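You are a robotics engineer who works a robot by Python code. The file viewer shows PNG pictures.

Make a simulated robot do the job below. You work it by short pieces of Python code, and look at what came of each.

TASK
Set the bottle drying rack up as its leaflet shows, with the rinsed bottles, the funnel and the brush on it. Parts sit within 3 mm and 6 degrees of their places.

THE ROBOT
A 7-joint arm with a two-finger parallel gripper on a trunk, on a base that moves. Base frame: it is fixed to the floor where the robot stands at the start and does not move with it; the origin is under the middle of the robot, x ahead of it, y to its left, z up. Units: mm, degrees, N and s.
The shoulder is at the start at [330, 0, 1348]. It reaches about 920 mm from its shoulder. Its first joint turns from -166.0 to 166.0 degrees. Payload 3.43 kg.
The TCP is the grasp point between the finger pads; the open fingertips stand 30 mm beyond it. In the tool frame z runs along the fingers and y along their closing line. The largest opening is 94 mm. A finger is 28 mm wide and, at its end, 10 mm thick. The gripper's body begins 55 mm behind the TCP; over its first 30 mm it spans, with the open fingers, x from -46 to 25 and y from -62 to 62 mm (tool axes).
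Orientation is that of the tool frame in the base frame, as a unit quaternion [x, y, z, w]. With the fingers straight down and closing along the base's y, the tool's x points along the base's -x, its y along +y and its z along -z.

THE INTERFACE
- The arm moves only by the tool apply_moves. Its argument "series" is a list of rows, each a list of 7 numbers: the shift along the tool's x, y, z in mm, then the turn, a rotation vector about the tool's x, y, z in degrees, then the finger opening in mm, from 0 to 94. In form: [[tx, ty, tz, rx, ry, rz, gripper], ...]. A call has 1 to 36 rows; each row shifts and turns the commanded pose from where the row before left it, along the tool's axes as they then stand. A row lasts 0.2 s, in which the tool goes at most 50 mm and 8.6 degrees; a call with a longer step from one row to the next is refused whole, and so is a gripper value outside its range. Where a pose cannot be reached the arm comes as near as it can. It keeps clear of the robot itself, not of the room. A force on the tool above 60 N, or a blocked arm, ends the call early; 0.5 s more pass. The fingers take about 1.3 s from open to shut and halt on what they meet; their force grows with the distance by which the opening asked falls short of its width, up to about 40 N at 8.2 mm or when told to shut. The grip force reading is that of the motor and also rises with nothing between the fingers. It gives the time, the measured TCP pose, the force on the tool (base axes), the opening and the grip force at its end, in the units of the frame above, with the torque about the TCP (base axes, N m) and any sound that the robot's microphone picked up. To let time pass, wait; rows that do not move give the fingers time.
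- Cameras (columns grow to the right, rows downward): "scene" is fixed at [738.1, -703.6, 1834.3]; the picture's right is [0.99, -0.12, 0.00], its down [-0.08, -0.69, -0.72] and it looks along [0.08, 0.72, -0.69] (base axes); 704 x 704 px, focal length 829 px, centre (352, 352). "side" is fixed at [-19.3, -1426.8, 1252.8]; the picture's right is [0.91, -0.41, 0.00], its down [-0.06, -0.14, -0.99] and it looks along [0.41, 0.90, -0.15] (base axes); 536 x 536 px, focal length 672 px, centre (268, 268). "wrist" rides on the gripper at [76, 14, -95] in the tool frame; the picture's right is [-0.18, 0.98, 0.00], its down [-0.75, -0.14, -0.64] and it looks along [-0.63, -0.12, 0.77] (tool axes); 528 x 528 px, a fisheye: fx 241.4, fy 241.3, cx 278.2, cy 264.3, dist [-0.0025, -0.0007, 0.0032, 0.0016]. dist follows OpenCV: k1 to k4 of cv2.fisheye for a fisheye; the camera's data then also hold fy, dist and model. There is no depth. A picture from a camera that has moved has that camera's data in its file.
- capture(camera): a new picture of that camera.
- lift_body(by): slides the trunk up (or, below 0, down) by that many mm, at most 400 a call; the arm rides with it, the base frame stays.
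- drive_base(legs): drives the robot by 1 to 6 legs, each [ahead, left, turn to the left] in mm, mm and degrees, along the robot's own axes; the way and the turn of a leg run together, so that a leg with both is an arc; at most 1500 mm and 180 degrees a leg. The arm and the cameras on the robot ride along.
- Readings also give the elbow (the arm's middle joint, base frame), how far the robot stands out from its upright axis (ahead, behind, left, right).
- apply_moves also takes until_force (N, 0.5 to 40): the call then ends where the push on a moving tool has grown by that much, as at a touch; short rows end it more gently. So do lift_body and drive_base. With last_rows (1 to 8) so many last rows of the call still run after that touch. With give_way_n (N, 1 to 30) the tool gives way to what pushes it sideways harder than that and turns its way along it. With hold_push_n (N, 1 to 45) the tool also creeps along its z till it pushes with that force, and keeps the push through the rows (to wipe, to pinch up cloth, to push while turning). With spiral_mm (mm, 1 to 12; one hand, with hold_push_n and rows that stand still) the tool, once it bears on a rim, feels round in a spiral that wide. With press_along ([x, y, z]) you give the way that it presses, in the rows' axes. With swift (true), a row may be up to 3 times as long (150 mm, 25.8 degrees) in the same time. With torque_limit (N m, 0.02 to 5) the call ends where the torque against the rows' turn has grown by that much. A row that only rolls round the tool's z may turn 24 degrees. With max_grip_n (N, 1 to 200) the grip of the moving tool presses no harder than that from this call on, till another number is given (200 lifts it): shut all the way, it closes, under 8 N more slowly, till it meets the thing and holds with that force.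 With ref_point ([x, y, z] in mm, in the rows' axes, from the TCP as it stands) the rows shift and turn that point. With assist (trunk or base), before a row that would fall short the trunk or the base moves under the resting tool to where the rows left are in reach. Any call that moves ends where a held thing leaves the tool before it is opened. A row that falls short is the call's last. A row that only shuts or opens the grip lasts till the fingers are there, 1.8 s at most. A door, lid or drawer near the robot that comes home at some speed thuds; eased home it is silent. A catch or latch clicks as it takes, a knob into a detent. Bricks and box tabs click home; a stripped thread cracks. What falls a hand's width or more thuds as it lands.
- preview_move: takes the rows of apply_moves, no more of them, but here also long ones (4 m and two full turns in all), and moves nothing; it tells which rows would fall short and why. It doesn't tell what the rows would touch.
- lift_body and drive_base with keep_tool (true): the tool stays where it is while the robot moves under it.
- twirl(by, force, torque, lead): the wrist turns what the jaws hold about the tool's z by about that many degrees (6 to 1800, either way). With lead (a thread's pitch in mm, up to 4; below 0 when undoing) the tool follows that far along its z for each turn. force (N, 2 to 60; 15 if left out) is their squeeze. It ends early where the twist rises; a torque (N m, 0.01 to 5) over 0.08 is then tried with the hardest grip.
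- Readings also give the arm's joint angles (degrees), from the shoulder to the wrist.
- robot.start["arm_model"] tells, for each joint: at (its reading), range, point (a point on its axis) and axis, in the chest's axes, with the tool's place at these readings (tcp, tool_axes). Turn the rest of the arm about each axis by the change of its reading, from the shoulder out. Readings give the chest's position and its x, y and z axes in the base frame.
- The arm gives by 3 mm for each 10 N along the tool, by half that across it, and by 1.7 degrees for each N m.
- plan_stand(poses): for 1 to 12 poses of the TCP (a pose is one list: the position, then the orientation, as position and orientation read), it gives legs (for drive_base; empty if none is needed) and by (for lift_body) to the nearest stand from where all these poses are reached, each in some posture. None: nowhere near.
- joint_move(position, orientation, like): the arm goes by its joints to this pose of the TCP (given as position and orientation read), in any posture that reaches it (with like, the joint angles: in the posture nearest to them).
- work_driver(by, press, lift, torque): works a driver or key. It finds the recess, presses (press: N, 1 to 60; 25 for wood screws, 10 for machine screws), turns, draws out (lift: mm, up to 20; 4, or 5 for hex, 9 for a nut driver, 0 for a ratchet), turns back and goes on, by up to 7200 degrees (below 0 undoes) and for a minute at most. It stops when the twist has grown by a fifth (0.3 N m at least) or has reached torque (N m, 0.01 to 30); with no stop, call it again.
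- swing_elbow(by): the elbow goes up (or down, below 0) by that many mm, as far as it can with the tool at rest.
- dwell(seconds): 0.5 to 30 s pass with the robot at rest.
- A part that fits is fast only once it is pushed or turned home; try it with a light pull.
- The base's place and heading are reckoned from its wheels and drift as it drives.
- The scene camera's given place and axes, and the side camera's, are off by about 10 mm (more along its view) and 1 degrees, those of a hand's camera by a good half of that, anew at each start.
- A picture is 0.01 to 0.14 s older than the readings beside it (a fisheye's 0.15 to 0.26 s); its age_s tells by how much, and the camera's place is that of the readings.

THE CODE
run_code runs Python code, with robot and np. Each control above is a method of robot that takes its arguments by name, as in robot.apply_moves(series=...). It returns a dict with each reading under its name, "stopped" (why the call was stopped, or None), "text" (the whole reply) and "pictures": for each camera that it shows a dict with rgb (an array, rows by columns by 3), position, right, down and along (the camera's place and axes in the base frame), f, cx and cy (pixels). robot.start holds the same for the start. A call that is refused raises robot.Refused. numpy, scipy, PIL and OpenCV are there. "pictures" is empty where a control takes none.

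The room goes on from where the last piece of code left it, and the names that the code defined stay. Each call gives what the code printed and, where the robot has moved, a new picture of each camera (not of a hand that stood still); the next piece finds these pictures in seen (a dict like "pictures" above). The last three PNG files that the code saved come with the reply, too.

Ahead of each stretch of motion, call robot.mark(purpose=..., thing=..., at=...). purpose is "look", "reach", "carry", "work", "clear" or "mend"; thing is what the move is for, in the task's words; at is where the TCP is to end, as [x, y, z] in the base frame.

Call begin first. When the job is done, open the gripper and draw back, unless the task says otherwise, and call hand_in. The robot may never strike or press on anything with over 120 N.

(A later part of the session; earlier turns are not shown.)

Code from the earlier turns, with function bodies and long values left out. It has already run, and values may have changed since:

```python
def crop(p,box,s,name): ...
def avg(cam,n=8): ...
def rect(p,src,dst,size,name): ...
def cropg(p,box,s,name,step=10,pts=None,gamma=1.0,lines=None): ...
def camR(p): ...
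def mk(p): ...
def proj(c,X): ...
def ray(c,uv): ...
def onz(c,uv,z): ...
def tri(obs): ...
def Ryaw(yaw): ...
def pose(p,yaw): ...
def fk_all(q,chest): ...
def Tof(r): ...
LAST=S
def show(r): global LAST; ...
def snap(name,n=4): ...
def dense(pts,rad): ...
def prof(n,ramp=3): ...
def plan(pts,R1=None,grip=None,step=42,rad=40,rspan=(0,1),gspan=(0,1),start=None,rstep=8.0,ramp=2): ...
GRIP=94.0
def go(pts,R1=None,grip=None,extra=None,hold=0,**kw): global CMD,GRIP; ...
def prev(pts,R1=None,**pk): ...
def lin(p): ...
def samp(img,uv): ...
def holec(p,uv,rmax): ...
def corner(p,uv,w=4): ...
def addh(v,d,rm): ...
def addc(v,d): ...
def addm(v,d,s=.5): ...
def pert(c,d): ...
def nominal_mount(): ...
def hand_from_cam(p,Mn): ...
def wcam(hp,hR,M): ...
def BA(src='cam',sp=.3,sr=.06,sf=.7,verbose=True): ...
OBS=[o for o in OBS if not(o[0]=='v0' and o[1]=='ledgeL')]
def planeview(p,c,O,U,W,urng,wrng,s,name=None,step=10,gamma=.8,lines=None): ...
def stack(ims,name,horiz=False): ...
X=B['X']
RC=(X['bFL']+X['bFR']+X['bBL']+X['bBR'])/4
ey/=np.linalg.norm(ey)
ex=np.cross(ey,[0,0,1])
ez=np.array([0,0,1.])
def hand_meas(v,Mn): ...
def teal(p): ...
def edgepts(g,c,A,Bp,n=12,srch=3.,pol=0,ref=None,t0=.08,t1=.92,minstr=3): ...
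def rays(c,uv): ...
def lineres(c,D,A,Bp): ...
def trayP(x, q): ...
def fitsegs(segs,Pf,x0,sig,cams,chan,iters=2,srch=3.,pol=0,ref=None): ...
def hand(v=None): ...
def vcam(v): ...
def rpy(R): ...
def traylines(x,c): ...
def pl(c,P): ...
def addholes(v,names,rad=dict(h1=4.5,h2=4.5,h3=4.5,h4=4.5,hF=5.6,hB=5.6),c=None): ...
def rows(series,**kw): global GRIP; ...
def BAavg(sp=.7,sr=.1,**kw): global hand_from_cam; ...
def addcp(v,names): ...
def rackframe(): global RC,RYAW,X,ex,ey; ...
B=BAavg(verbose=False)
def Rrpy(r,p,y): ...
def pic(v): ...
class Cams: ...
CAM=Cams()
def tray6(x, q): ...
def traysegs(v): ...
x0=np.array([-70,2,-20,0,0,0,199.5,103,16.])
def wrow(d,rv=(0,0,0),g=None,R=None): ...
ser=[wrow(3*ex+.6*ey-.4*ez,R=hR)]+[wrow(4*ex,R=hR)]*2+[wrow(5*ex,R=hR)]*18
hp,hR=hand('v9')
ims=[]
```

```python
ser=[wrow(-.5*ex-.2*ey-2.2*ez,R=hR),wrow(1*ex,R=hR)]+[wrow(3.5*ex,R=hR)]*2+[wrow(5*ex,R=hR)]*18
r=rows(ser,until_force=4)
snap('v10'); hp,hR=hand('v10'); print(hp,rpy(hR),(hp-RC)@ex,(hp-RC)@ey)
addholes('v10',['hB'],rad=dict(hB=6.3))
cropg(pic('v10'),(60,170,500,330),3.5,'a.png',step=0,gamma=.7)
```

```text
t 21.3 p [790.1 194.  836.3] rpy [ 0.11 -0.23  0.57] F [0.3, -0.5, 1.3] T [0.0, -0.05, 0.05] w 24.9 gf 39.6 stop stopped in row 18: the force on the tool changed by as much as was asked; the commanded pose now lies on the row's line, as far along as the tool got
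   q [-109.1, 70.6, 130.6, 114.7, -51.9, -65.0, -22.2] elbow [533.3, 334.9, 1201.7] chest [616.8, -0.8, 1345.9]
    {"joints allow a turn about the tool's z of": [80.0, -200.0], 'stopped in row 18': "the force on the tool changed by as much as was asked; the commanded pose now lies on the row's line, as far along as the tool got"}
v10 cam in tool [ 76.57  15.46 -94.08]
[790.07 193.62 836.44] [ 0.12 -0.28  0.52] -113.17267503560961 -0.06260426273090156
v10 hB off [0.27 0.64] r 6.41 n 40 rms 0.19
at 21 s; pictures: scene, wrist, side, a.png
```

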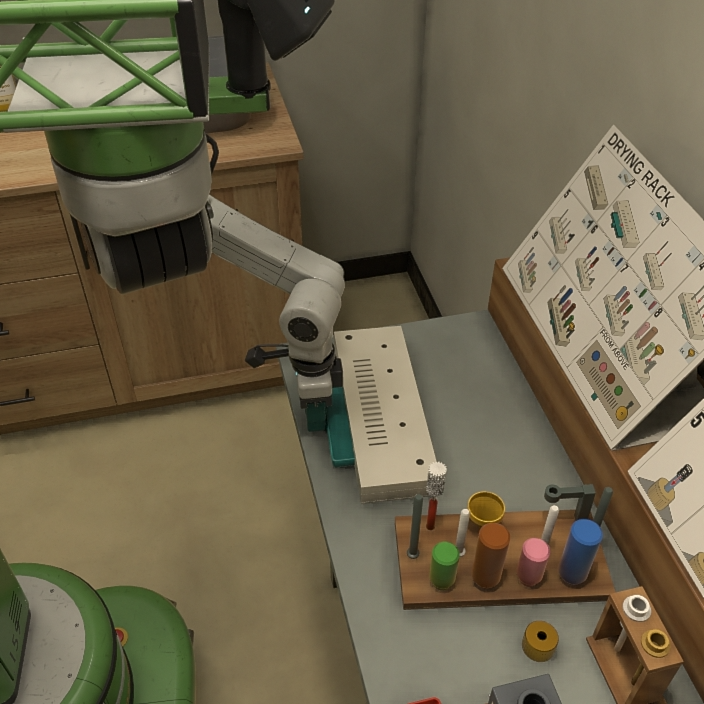

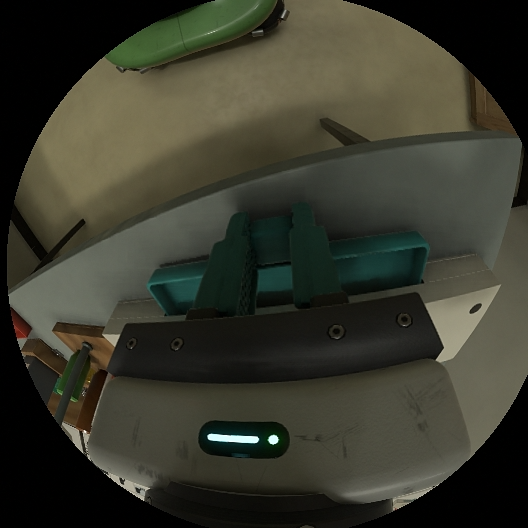

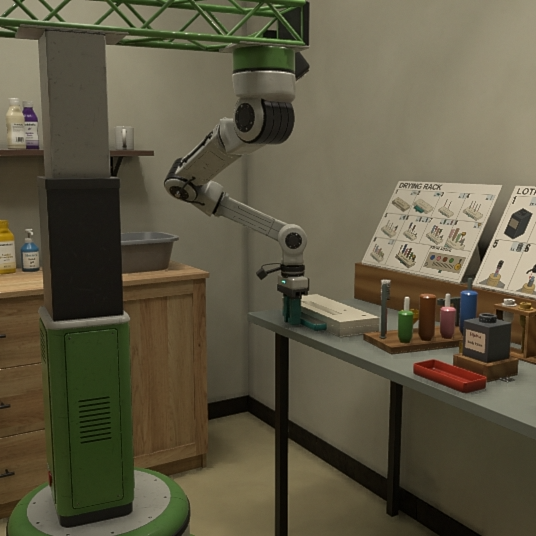

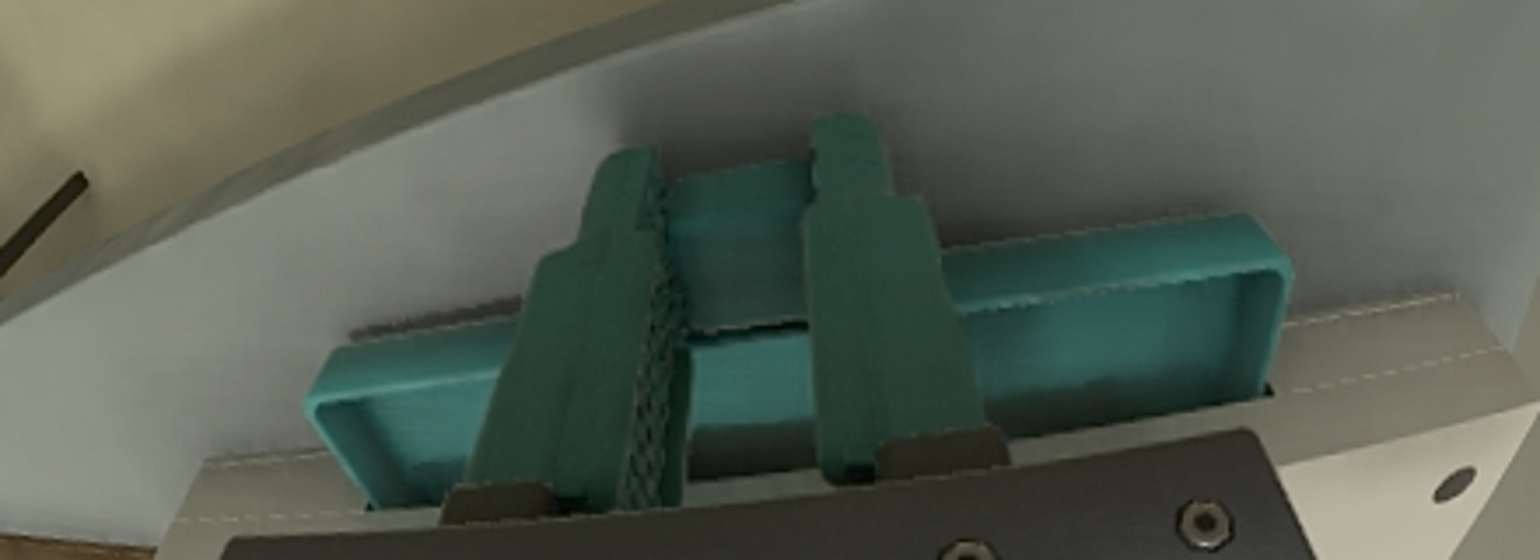

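```python
ser=[wrow(2*ex+1.0*ez,R=hR)]+[wrow(5*ex,R=hR)]*5+[wrow(3*ex,R=hR)]+[wrow(1.5*ex,R=hR)]*5
r=rows(ser,until_force=5)
snap('v11'); hp,hR=hand('v11'); print(hp,rpy(hR),(hp-RC)@ex,(hp-RC)@ey)
addholes('v11',['hB'],rad=dict(hB=6.3))
cropg(pic('v11'),(60,170,500,330),3.5,'a.png',step=0,gamma=.7)
print([holec(pic('v11:scene'),uv,4.5)[0] for uv in ((383.7,345.5),(402,423.8),(419.4,461.3))])
```

```text
t 24.0 p [825.8 194.5 837.6] rpy [-0.11  0.    0.46] F [-3.0, 0.4, -0.6] T [0.04, 0.09, -0.05] w 24.9 gf 39.8 stop None
   q [-104.0, 68.6, 126.7, 110.9, -54.1, -67.1, -22.2] elbow [565.6, 333.6, 1192.0] chest [616.7, -0.7, 1345.9]
    {"joints allow a turn about the tool's z of": [90.0, -200.0]}
v11 cam in tool [ 75.59  14.41 -95.33]
[826.16 193.78 838.24] [-0.07  0.03  0.49] -77.08992911949798 -0.4095783870118624
v11 hB off [2.05 1.56] r 6.40 n 40 rms 0.14
[array([383.78, 345.71]), array([402.14, 424.08]), array([419.51, 461.55])]
at 24 s; pictures: scene, wrist, side, a.png
```

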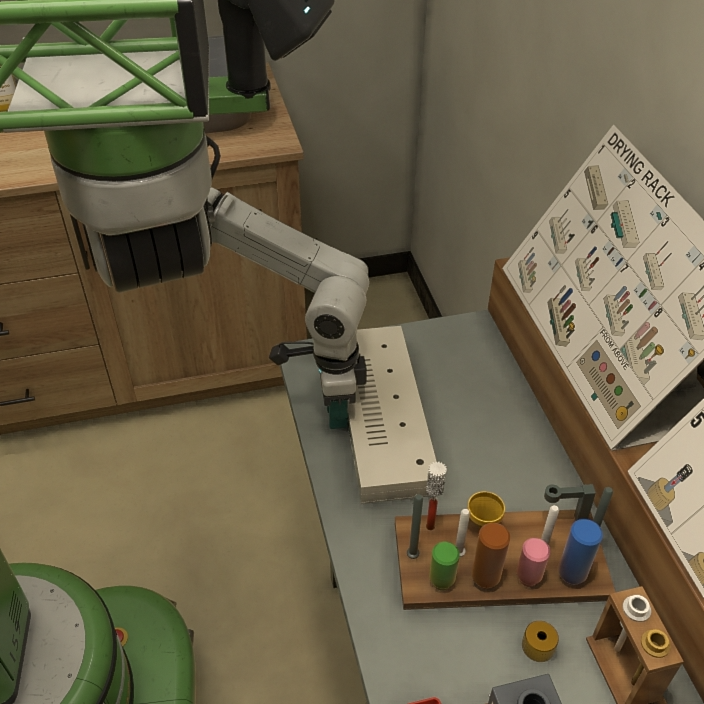

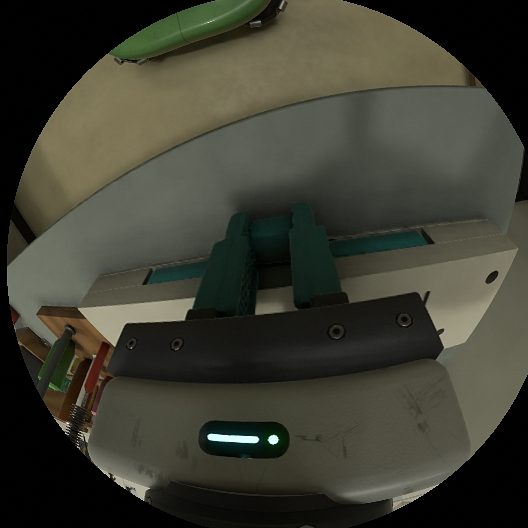

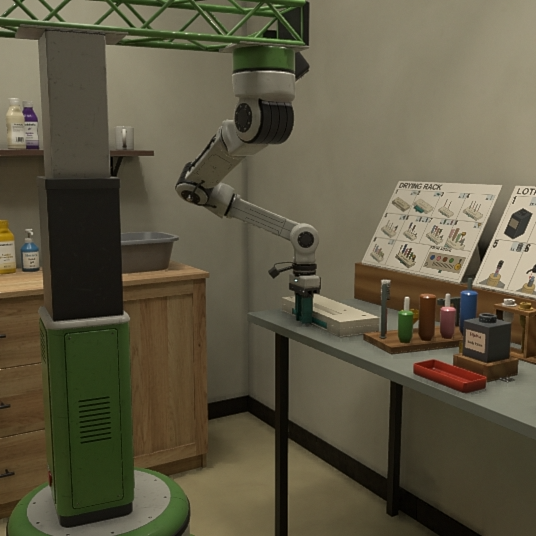

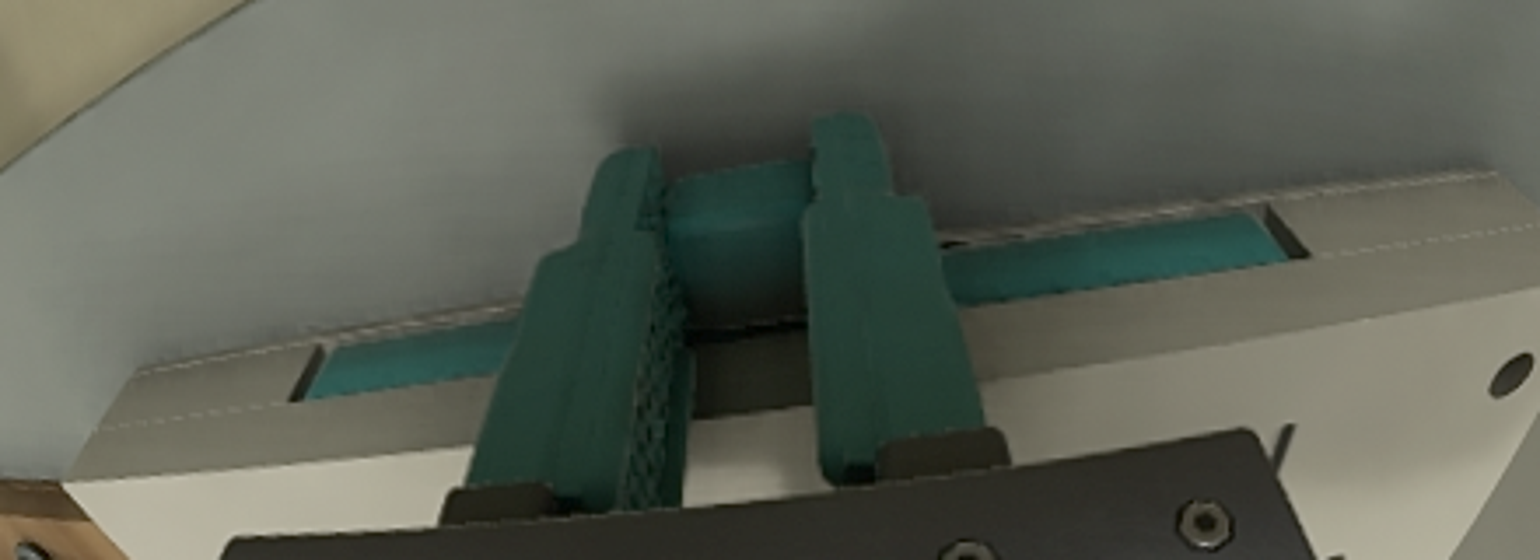

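```python
M=B['M']
def ony(c,uv,y):
    d=ray(c,uv); return c['t']+d*(y-c['t'][1])/d[1]
for uv,y in (((357.5,257),47),((372,298),47),((359.3,254),47),((201.6,277),-47),((190,319),-47),((351,235),47),((349.8,195.6),47),((390,290),47),((160,318),-47)):
    print(uv,ony(M,uv,y),ony(M,uv,y+np.sign(y)))
addcp('v11',['bFR','bFL','boardFL']); addcp('v10',['bFL','boardFL'])
OBS[:]=[o for o in OBS if o[0] not in('v7','v8','v9')]
B=BAavg(verbose=False); rackframe()
hp,hR=hand('v11'); print(hp,rpy(hR),(hp-RC)@ex,(hp-RC)@ey)
cropg(pic('v11:scene'),(315,380,375,470),12,'a.png',gamma=.7)
cropg(pic('v11'),(215,195,335,315),9,'b.png',gamma=.6)
```

```text
(357.5, 257) [-17.58  47.    12.52] [-20.54  48.    16.  ]
(372, 298) [-18.98  47.   -18.54] [-21.98  48.   -16.07]
(359.3, 254) [-12.62  47.     9.04] [-15.41  48.    12.4 ]
(201.6, 277) [-14.23 -47.     9.71] [-15.61 -48.    11.36]
(190, 319) [-15.69 -47.   -21.43] [-17.09 -48.   -20.27]
(351, 235) [-12.95  47.    28.96] [-15.76  48.    32.98]
(349.8, 195.6) [13.62 47.   30.21] [11.68 48.   34.26]
(390, 290) [  5.17  47.   -35.97] [  2.95  48.   -34.07]
(160, 318) [  6.29 -47.   -37.96] [  5.23 -48.   -37.07]
v11 bFR corner off [-0.85  1.67]
v11 bFL corner off [0.67 1.17]
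v11 boardFL corner off [-0. -0.]
v10 bFL corner off [0.32 0.06]
v10 boardFL corner off [0. 0.]
cam cost 37.850964325623536 n 344 156 mount [-2.96  0.27  0.2  -0.07 -0.01 -0.38] sd [0.42 0.26 0.56 0.07 0.13 0.1 ] [ 73.22  16.27 -94.37]
rack [903.12 195.29 840.15] 0.789856652709873 {'hB': (-35.9, 152.1), 'h1': (22.0, 122.2), 'h2': (21.9, 62.0), 'h3': (21.9, 1.8), 'h4': (21.9, -58.2), 'hF': (34.9, -135.2), 'bFL': (-59.9, 170.3), 'bBL': (59.8, 170.3), 'bFR': (-60.0, -170.4), 'bBR': (60.1, -170.2)}
[825.77 194.21 836.88] [-0.05  0.05  0.49] -77.35749207235827 -0.013266523253657871
at 24 s; pictures: a.png, b.png
```

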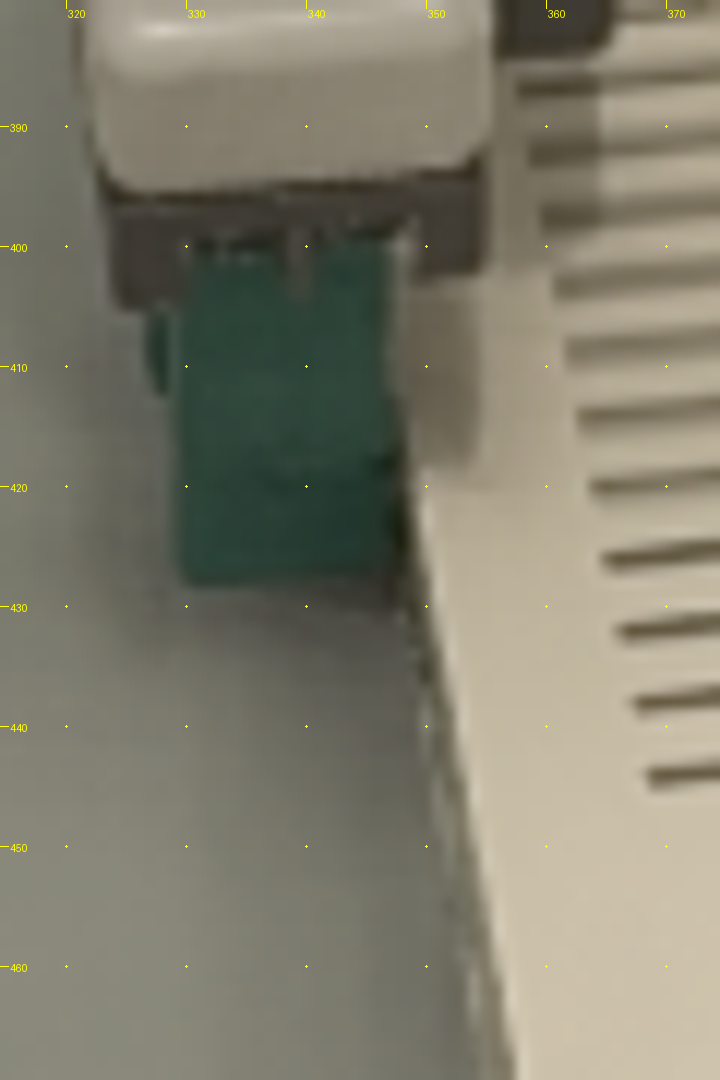

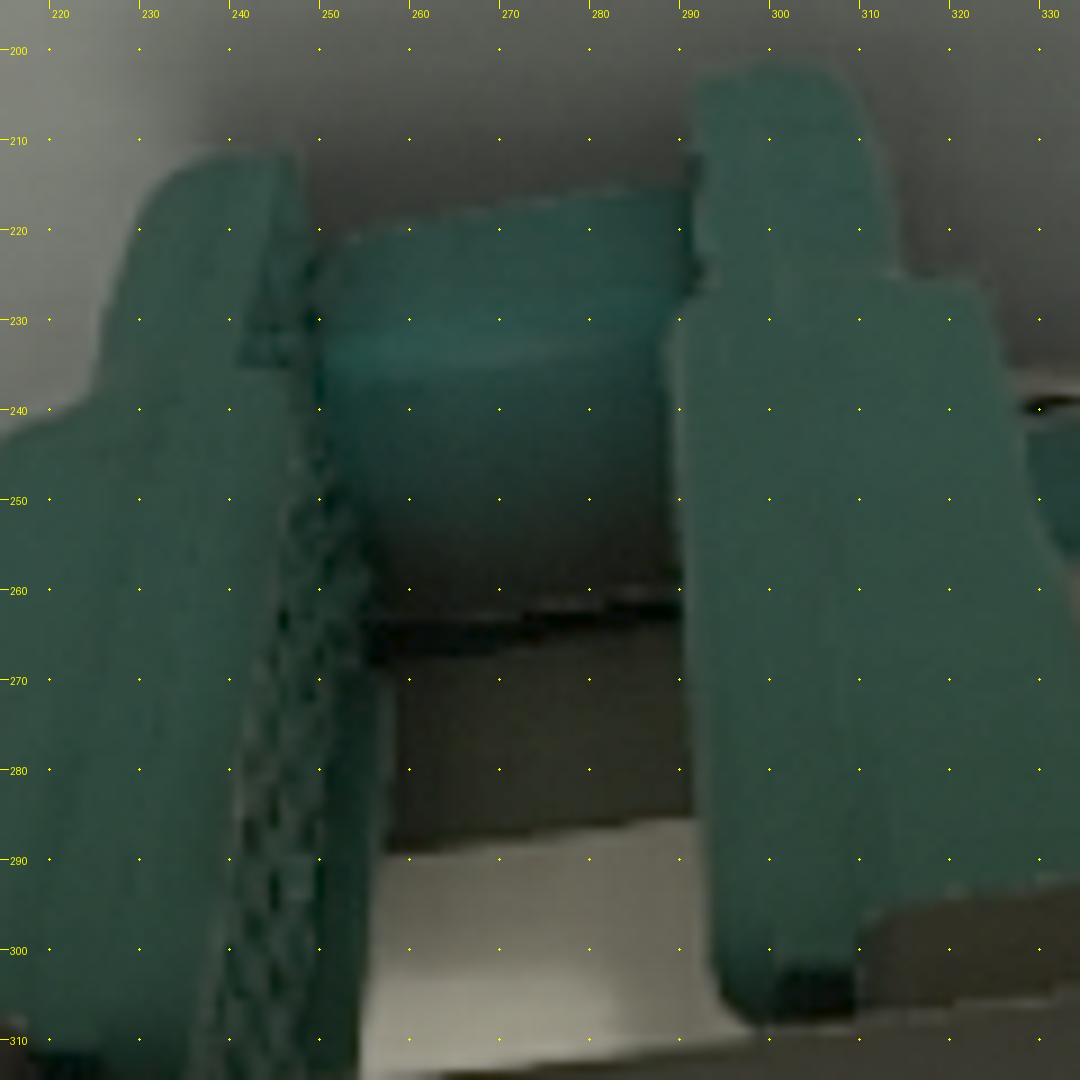

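```python
r=rows([wrow(.6*ex,R=hR)]*2+[wrow(0*ex)]*2)
snap('v12'); addholes('v12',['hB'],rad=dict(hB=6.3),c=vcam('v11')); OBS[:]=[o for o in OBS if o[0]!='v12']
print([holec(pic('v12:scene'),uv,4.5)[0] for uv in ((383.7,345.5),(402,423.8),(419.4,461.3))])
cropg(np.dstack([pic('v12')['rgb'][...,0],pic('v11')['rgb'][...,0],pic('v11')['rgb'][...,0]]),(60,170,500,330),3.5,'a.png',step=0,gamma=.6)
```

```text
t 24.8 p [825.8 194.5 837.6] rpy [-0.11  0.    0.46] F [-2.6, 0.4, -0.2] T [0.02, 0.08, 0.0] w 24.9 gf 40.0 stop None
   q [-104.0, 68.6, 126.7, 110.9, -54.1, -67.1, -22.2] elbow [565.6, 333.6, 1192.0] chest [616.8, -0.7, 1345.9]
    {'mean force': [-2.74, 0.3, -0.67], "joints allow a turn about the tool's z of": [90.0, -200.0]}
v12 cam in tool [ 75.59  14.51 -95.33]
v12 hB off [-0.96 -0.27] r 6.31 n 40 rms 0.15
[array([383.78, 345.71]), array([402.14, 424.08]), array([419.51, 461.54])]
at 25 s; pictures: scene, wrist, side, a.png
```

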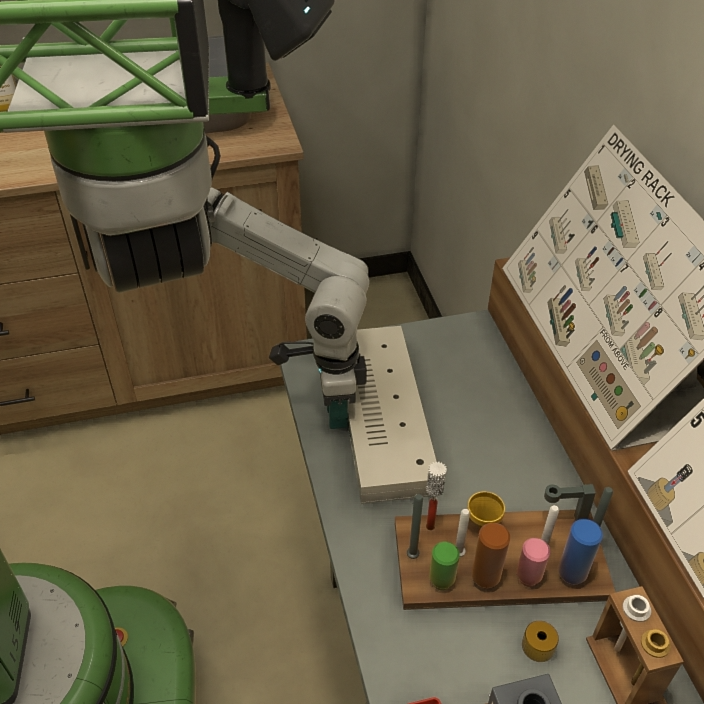

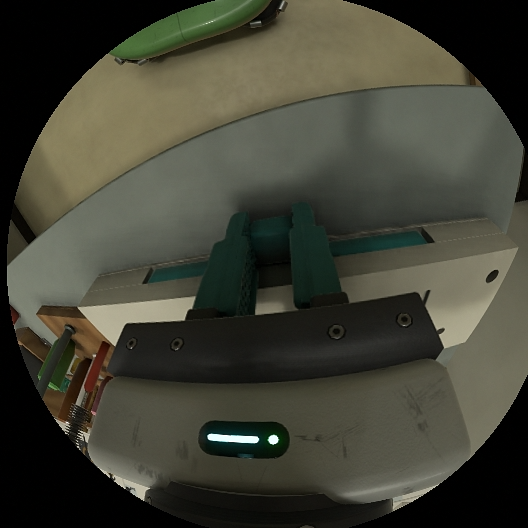

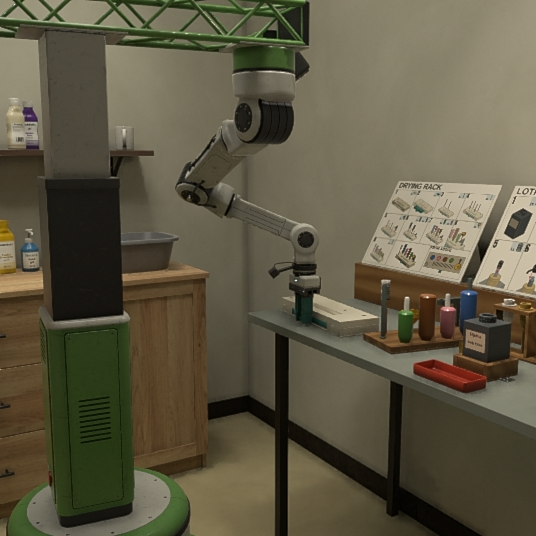

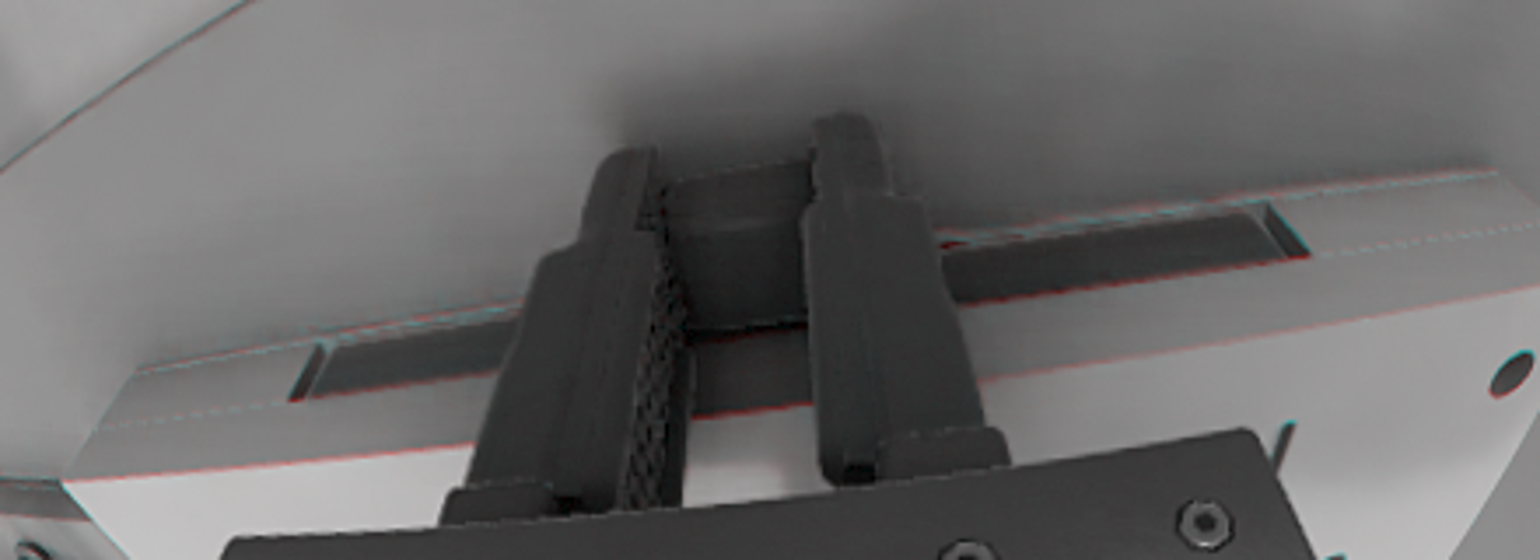

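```python
r=rows([wrow(.7*ex,R=hR)]*8,until_force=7)
snap('v13'); addholes('v13',['hB'],rad=dict(hB=6.3),c=vcam('v11')); OBS[:]=[o for o in OBS if o[0]!='v13']
print([holec(pic('v13:scene'),uv,4.5)[0] for uv in ((383.7,345.5),(402,423.8),(419.4,461.3))])
cropg(np.dstack([pic('v13')['rgb'][...,0],pic('v11')['rgb'][...,0],pic('v11')['rgb'][...,0]]),(60,170,500,330),3.5,'a.png',step=0,gamma=.6)
cropg(pic('v13:scene'),(315,380,375,470),12,'b.png',gamma=.7)
```

```text
t 26.0 p [825.9 194.5 837.5] rpy [0.12 0.23 0.46] F [-1.4, 0.0, -0.8] T [0.07, 0.02, 0.01] w 24.9 gf 40.6 stop stopped in row 3: the force on the tool changed by as much as was asked; the commanded pose now lies on the row's line, as far along as the tool got
   q [-104.0, 68.6, 126.7, 110.8, -54.2, -67.2, -22.2] elbow [567.3, 334.7, 1192.0] chest [616.9, -0.8, 1345.9]
    {"joints allow a turn about the tool's z of": [90.0, -200.0], 'stopped in row 3': "the force on the tool changed by as much as was asked; the commanded pose now lies on the row's line, as far along as the tool got"}
v13 cam in tool [ 75.77  14.8  -95.07]
v13 hB off [-0.95 -0.15] r 6.33 n 40 rms 0.17
[array([383.79, 345.71]), array([402.18, 424.09]), array([419.57, 461.54])]
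at 26 s; pictures: scene, wrist, side, a.png, b.png
```

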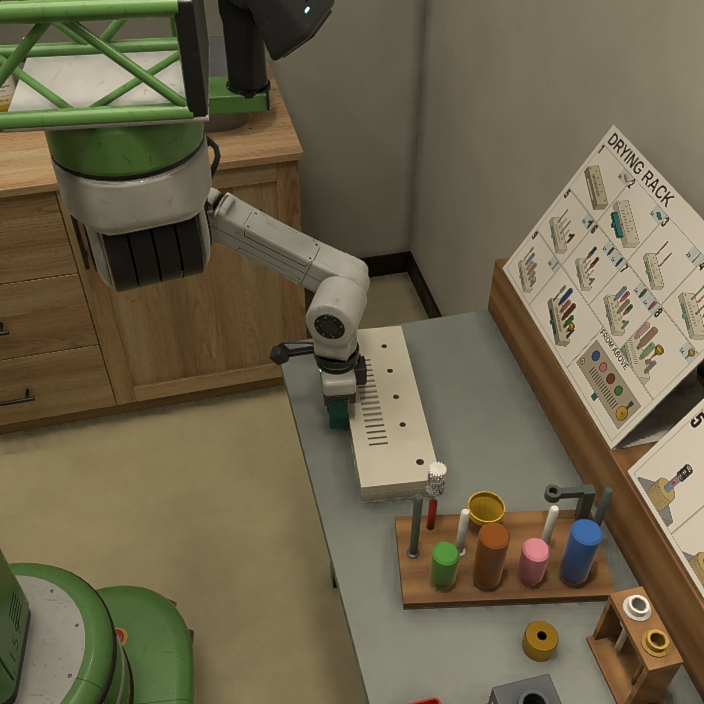

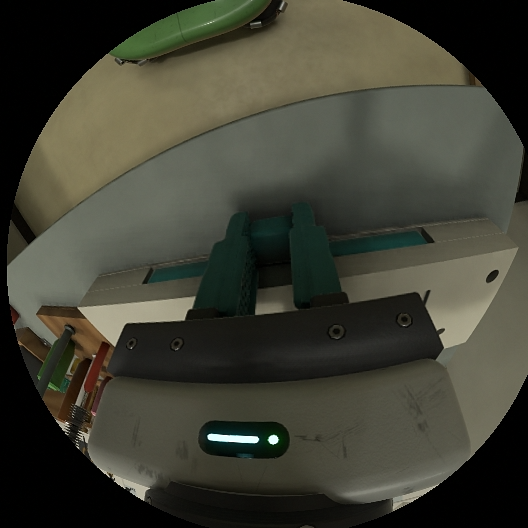

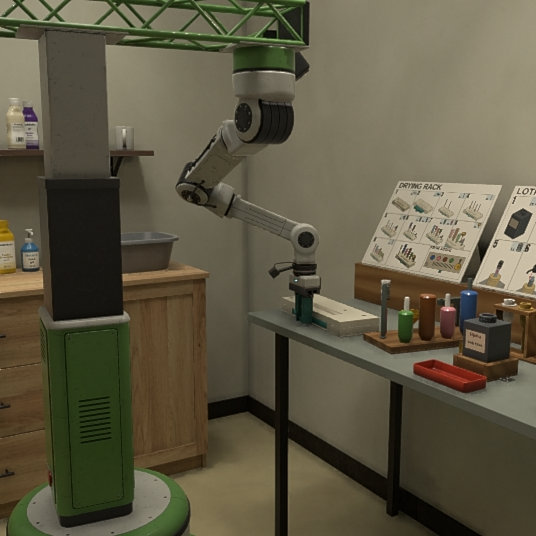

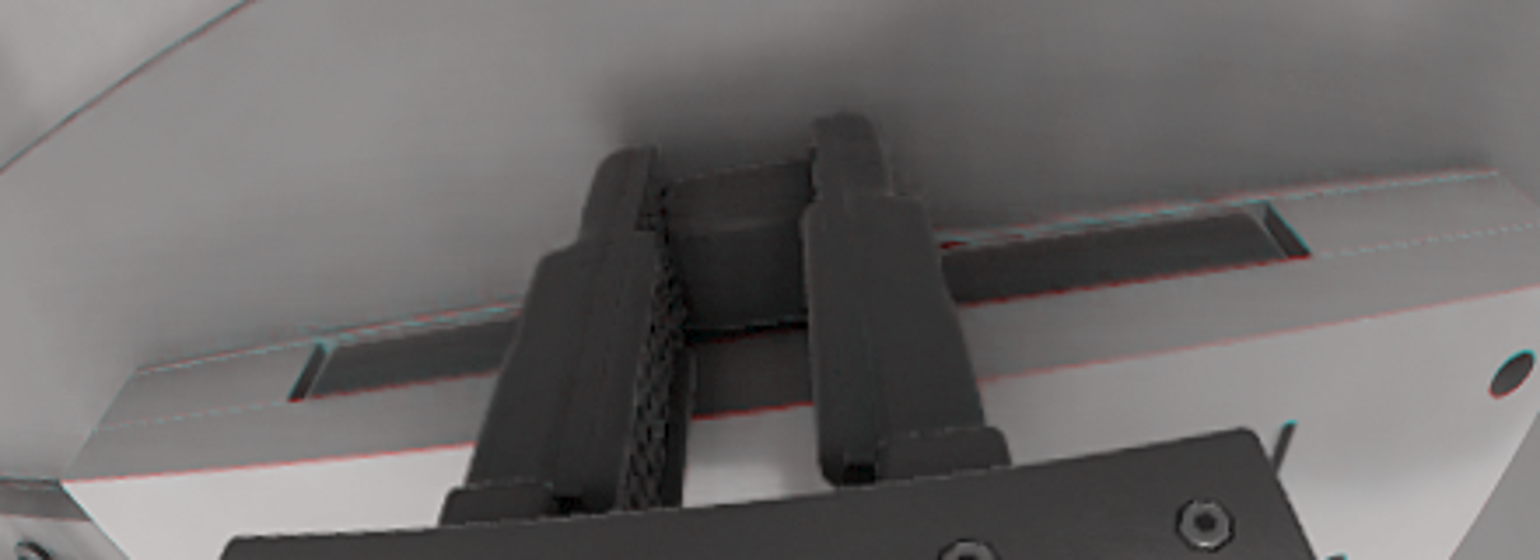

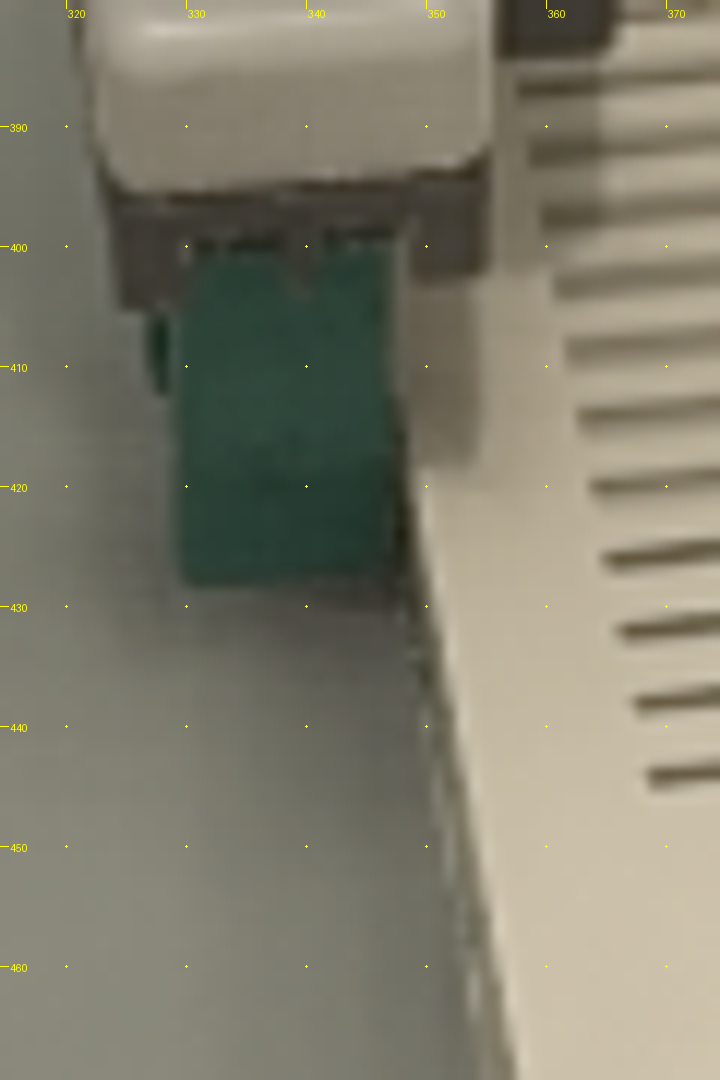

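```python
r=rows([wrow(-.5*ex,R=hR)]*3+[wrow(0*ex)]*3)
snap('v14'); addholes('v14',['hB'],rad=dict(hB=6.3),c=vcam('v11')); OBS[:]=[o for o in OBS if o[0]!='v14']
cropg(np.dstack([pic('v14')['rgb'][...,0],pic('v13')['rgb'][...,0],pic('v13')['rgb'][...,0]]),(60,170,500,330),3.5,'a.png',step=0,gamma=.6)
```

```text
t 27.2 p [823.  194.4 838. ] rpy [0.   0.23 0.46] F [-0.4, 0.3, -0.4] T [0.0, 0.02, -0.02] w 24.9 gf 39.8 stop None
   q [-104.2, 68.7, 126.9, 111.1, -54.2, -67.2, -22.2] elbow [564.3, 332.5, 1192.7] chest [616.9, -0.7, 1345.9]
    {'mean force': [-0.02, -0.16, -0.71], "joints allow a turn about the tool's z of": [90.0, -200.0]}
v14 cam in tool [ 74.06  14.99 -93.7 ]
v14 hB off [ 0.42 -0.3 ] r 6.39 n 40 rms 0.14
at 27 s; pictures: scene, wrist, side, a.png
```

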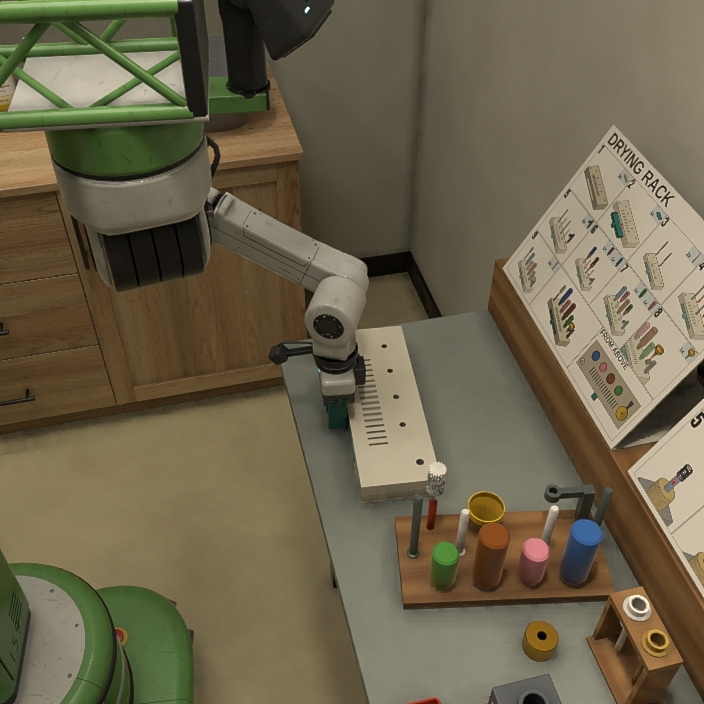

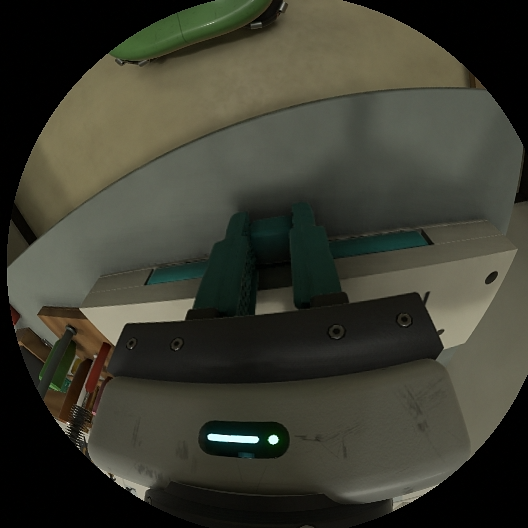

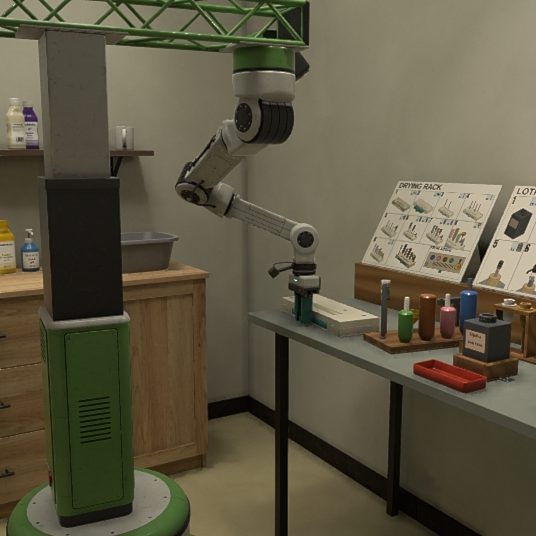

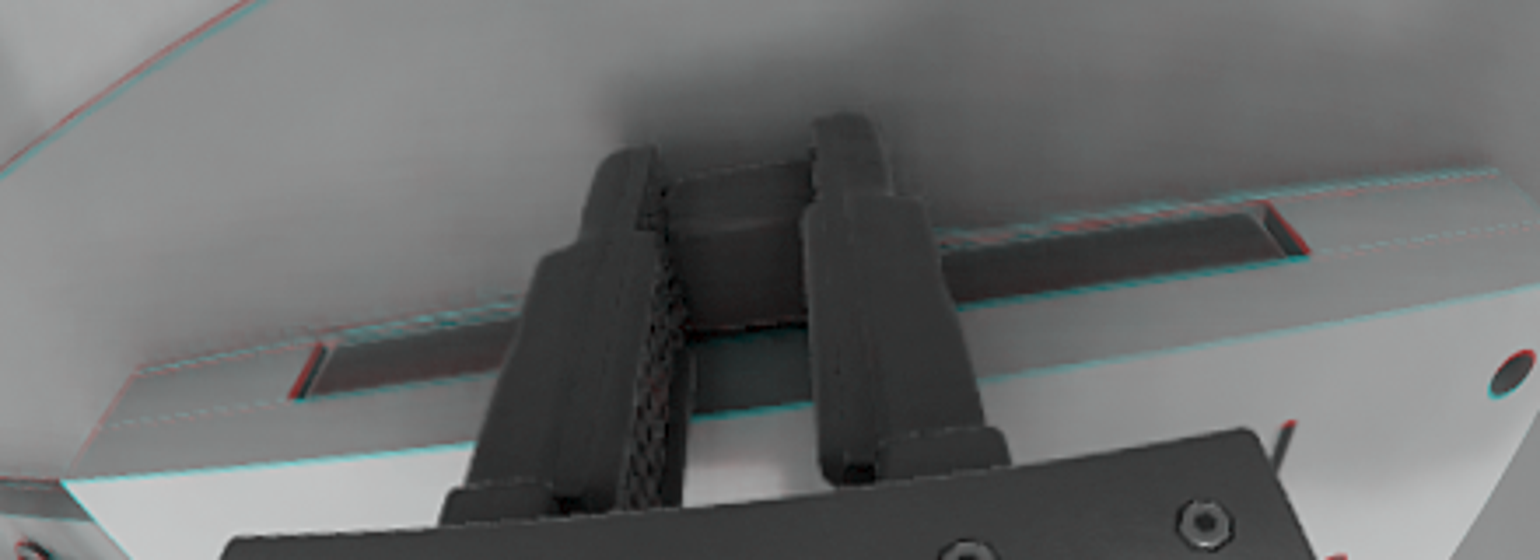

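```python
r=rows([wrow(.9*ex,R=hR)]*3+[wrow(0*ex)]*3)
snap('v15'); addholes('v15',['hB'],rad=dict(hB=6.3),c=vcam('v11')); OBS[:]=[o for o in OBS if o[0]!='v15']
print([holec(pic('v15:scene'),uv,4.5)[0] for uv in ((383.7,345.5),(402,423.8),(419.4,461.3))])
print(robot.preview_move(series=[[0,0,0,0,0,0,0]]).keys())
```

```text
t 28.6 p [826.  193.7 837.5] rpy [0.23 0.11 0.46] F [-1.7, 1.8, -2.8] T [0.07, 0.12, -0.01] w 24.9 gf 40.4 stop None
   q [-104.0, 68.6, 126.7, 111.0, -53.9, -67.3, -22.4] elbow [563.7, 332.4, 1190.4] chest [616.8, -0.6, 1345.9]
    {'mean force': [-2.75, 2.4, -0.4], "joints allow a turn about the tool's z of": [90.0, -200.0]}
v15 cam in tool [ 76.87  15.09 -94.79]
v15 hB off [-1.63 -0.59] r 6.32 n 40 rms 0.18
[array([383.79, 345.71]), array([402.18, 424.09]), array([419.56, 461.54])]
dict_keys(['stopped', 'text', 'every row is in reach', 'pictures'])
at 29 s; pictures: scene, wrist, side
```

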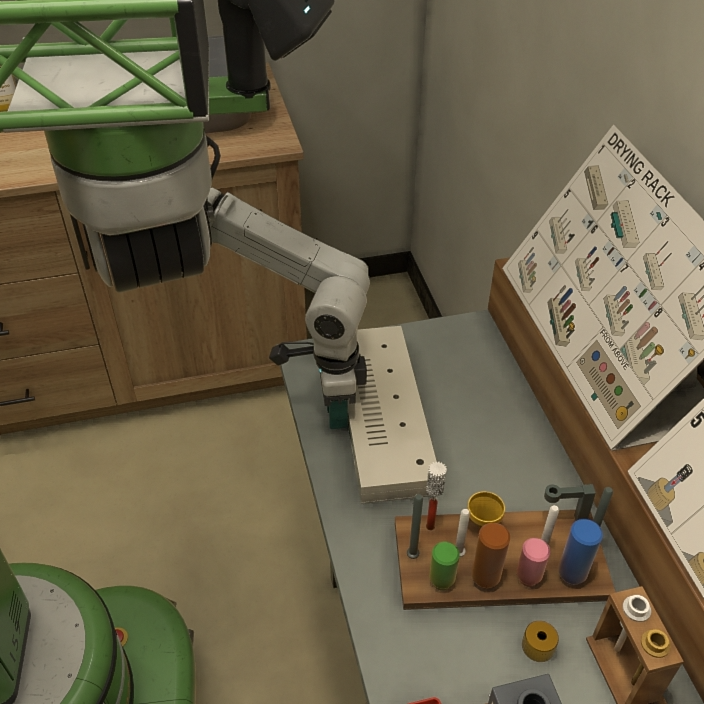

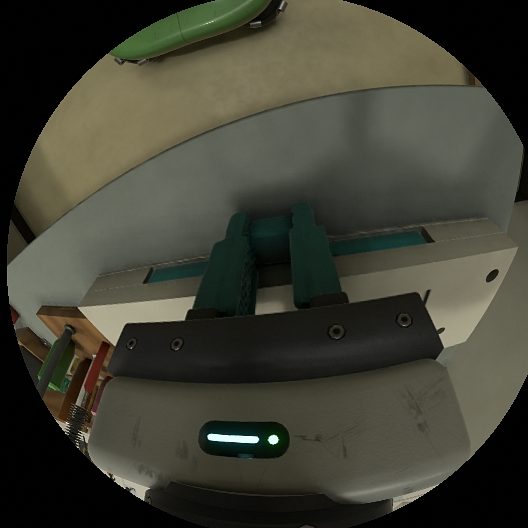

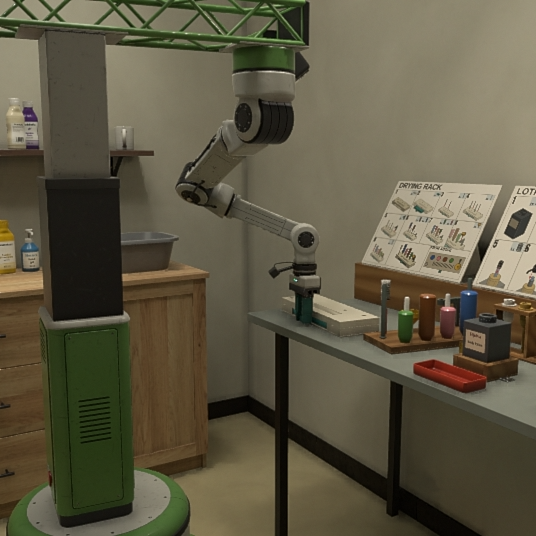

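```python
robot.mark(purpose='clear',thing='drip tray',at=[815,190,900])
hp,hR=hand('v11')
r=rows([wrow(-.7*ez,g=30),wrow(0*ez,g=38)])
BY=-4.45
g1=X['g1'].copy()
robot.mark(purpose='reach',thing='first long peg',at=[g1[0],g1[1],g1[2]-10])
r=go([hp+[-14,0,20],[815,175,985],[g1[0]-4,g1[1]+15,1025],[g1[0],g1[1],996]],Ryaw(-90+BY),grip=34,start=(hp,hR),rad=[15,(60,80),(50,18)],step=42,rspan=(.17,.95),gspan=(.3,.6))
snap('p1a'); hp,hR=hand('p1a'); print(hp,rpy(hR))
c=vcam('p1a')
cropg(pic('p1a'),(60,0,460,330),3.5,'a.png',step=20,gamma=.8,pts=[proj(c,X[n]) for n in X])
```

```text
t 30.2 p [828.  192.  836.1] rpy [0.12 0.11 0.69] F [-3.3, -2.0, -0.1] T [0.04, -0.04, 0.1] w 37.8 gf 0.2 stop None
   q [-103.8, 68.3, 126.7, 110.9, -53.8, -67.4, -22.7] elbow [566.9, 336.5, 1185.2] chest [616.7, -0.8, 1345.9]
    {"joints allow a turn about the tool's z of": [90.0, -200.0]}
t 34.2 p [907.5 -82.7 994.7] rpy [ -0.01   0.32 -94.3 ] F [-0.3, -0.7, 0.3] T [-0.01, 0.01, 0.02] w 34.7 gf 0.0 stop None
   q [-47.0, 79.0, 109.3, 125.2, -69.7, -81.4, 12.6] elbow [888.1, 239.5, 1265.4] chest [617.0, -0.9, 1346.1]
    {"joints allow a turn about the tool's z of": [170.0, -200.0]}
   rows 18 miss [ 1.68 -1.49 -1.3 ] [ 0.32 -0.01  0.15]
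p1a cam in tool [ 77.24  14.47 -95.67]
[906.75 -82.18 995.3 ] [  0.     0.28 -94.33]
at 34 s; pictures: scene, wrist, side, a.png
```

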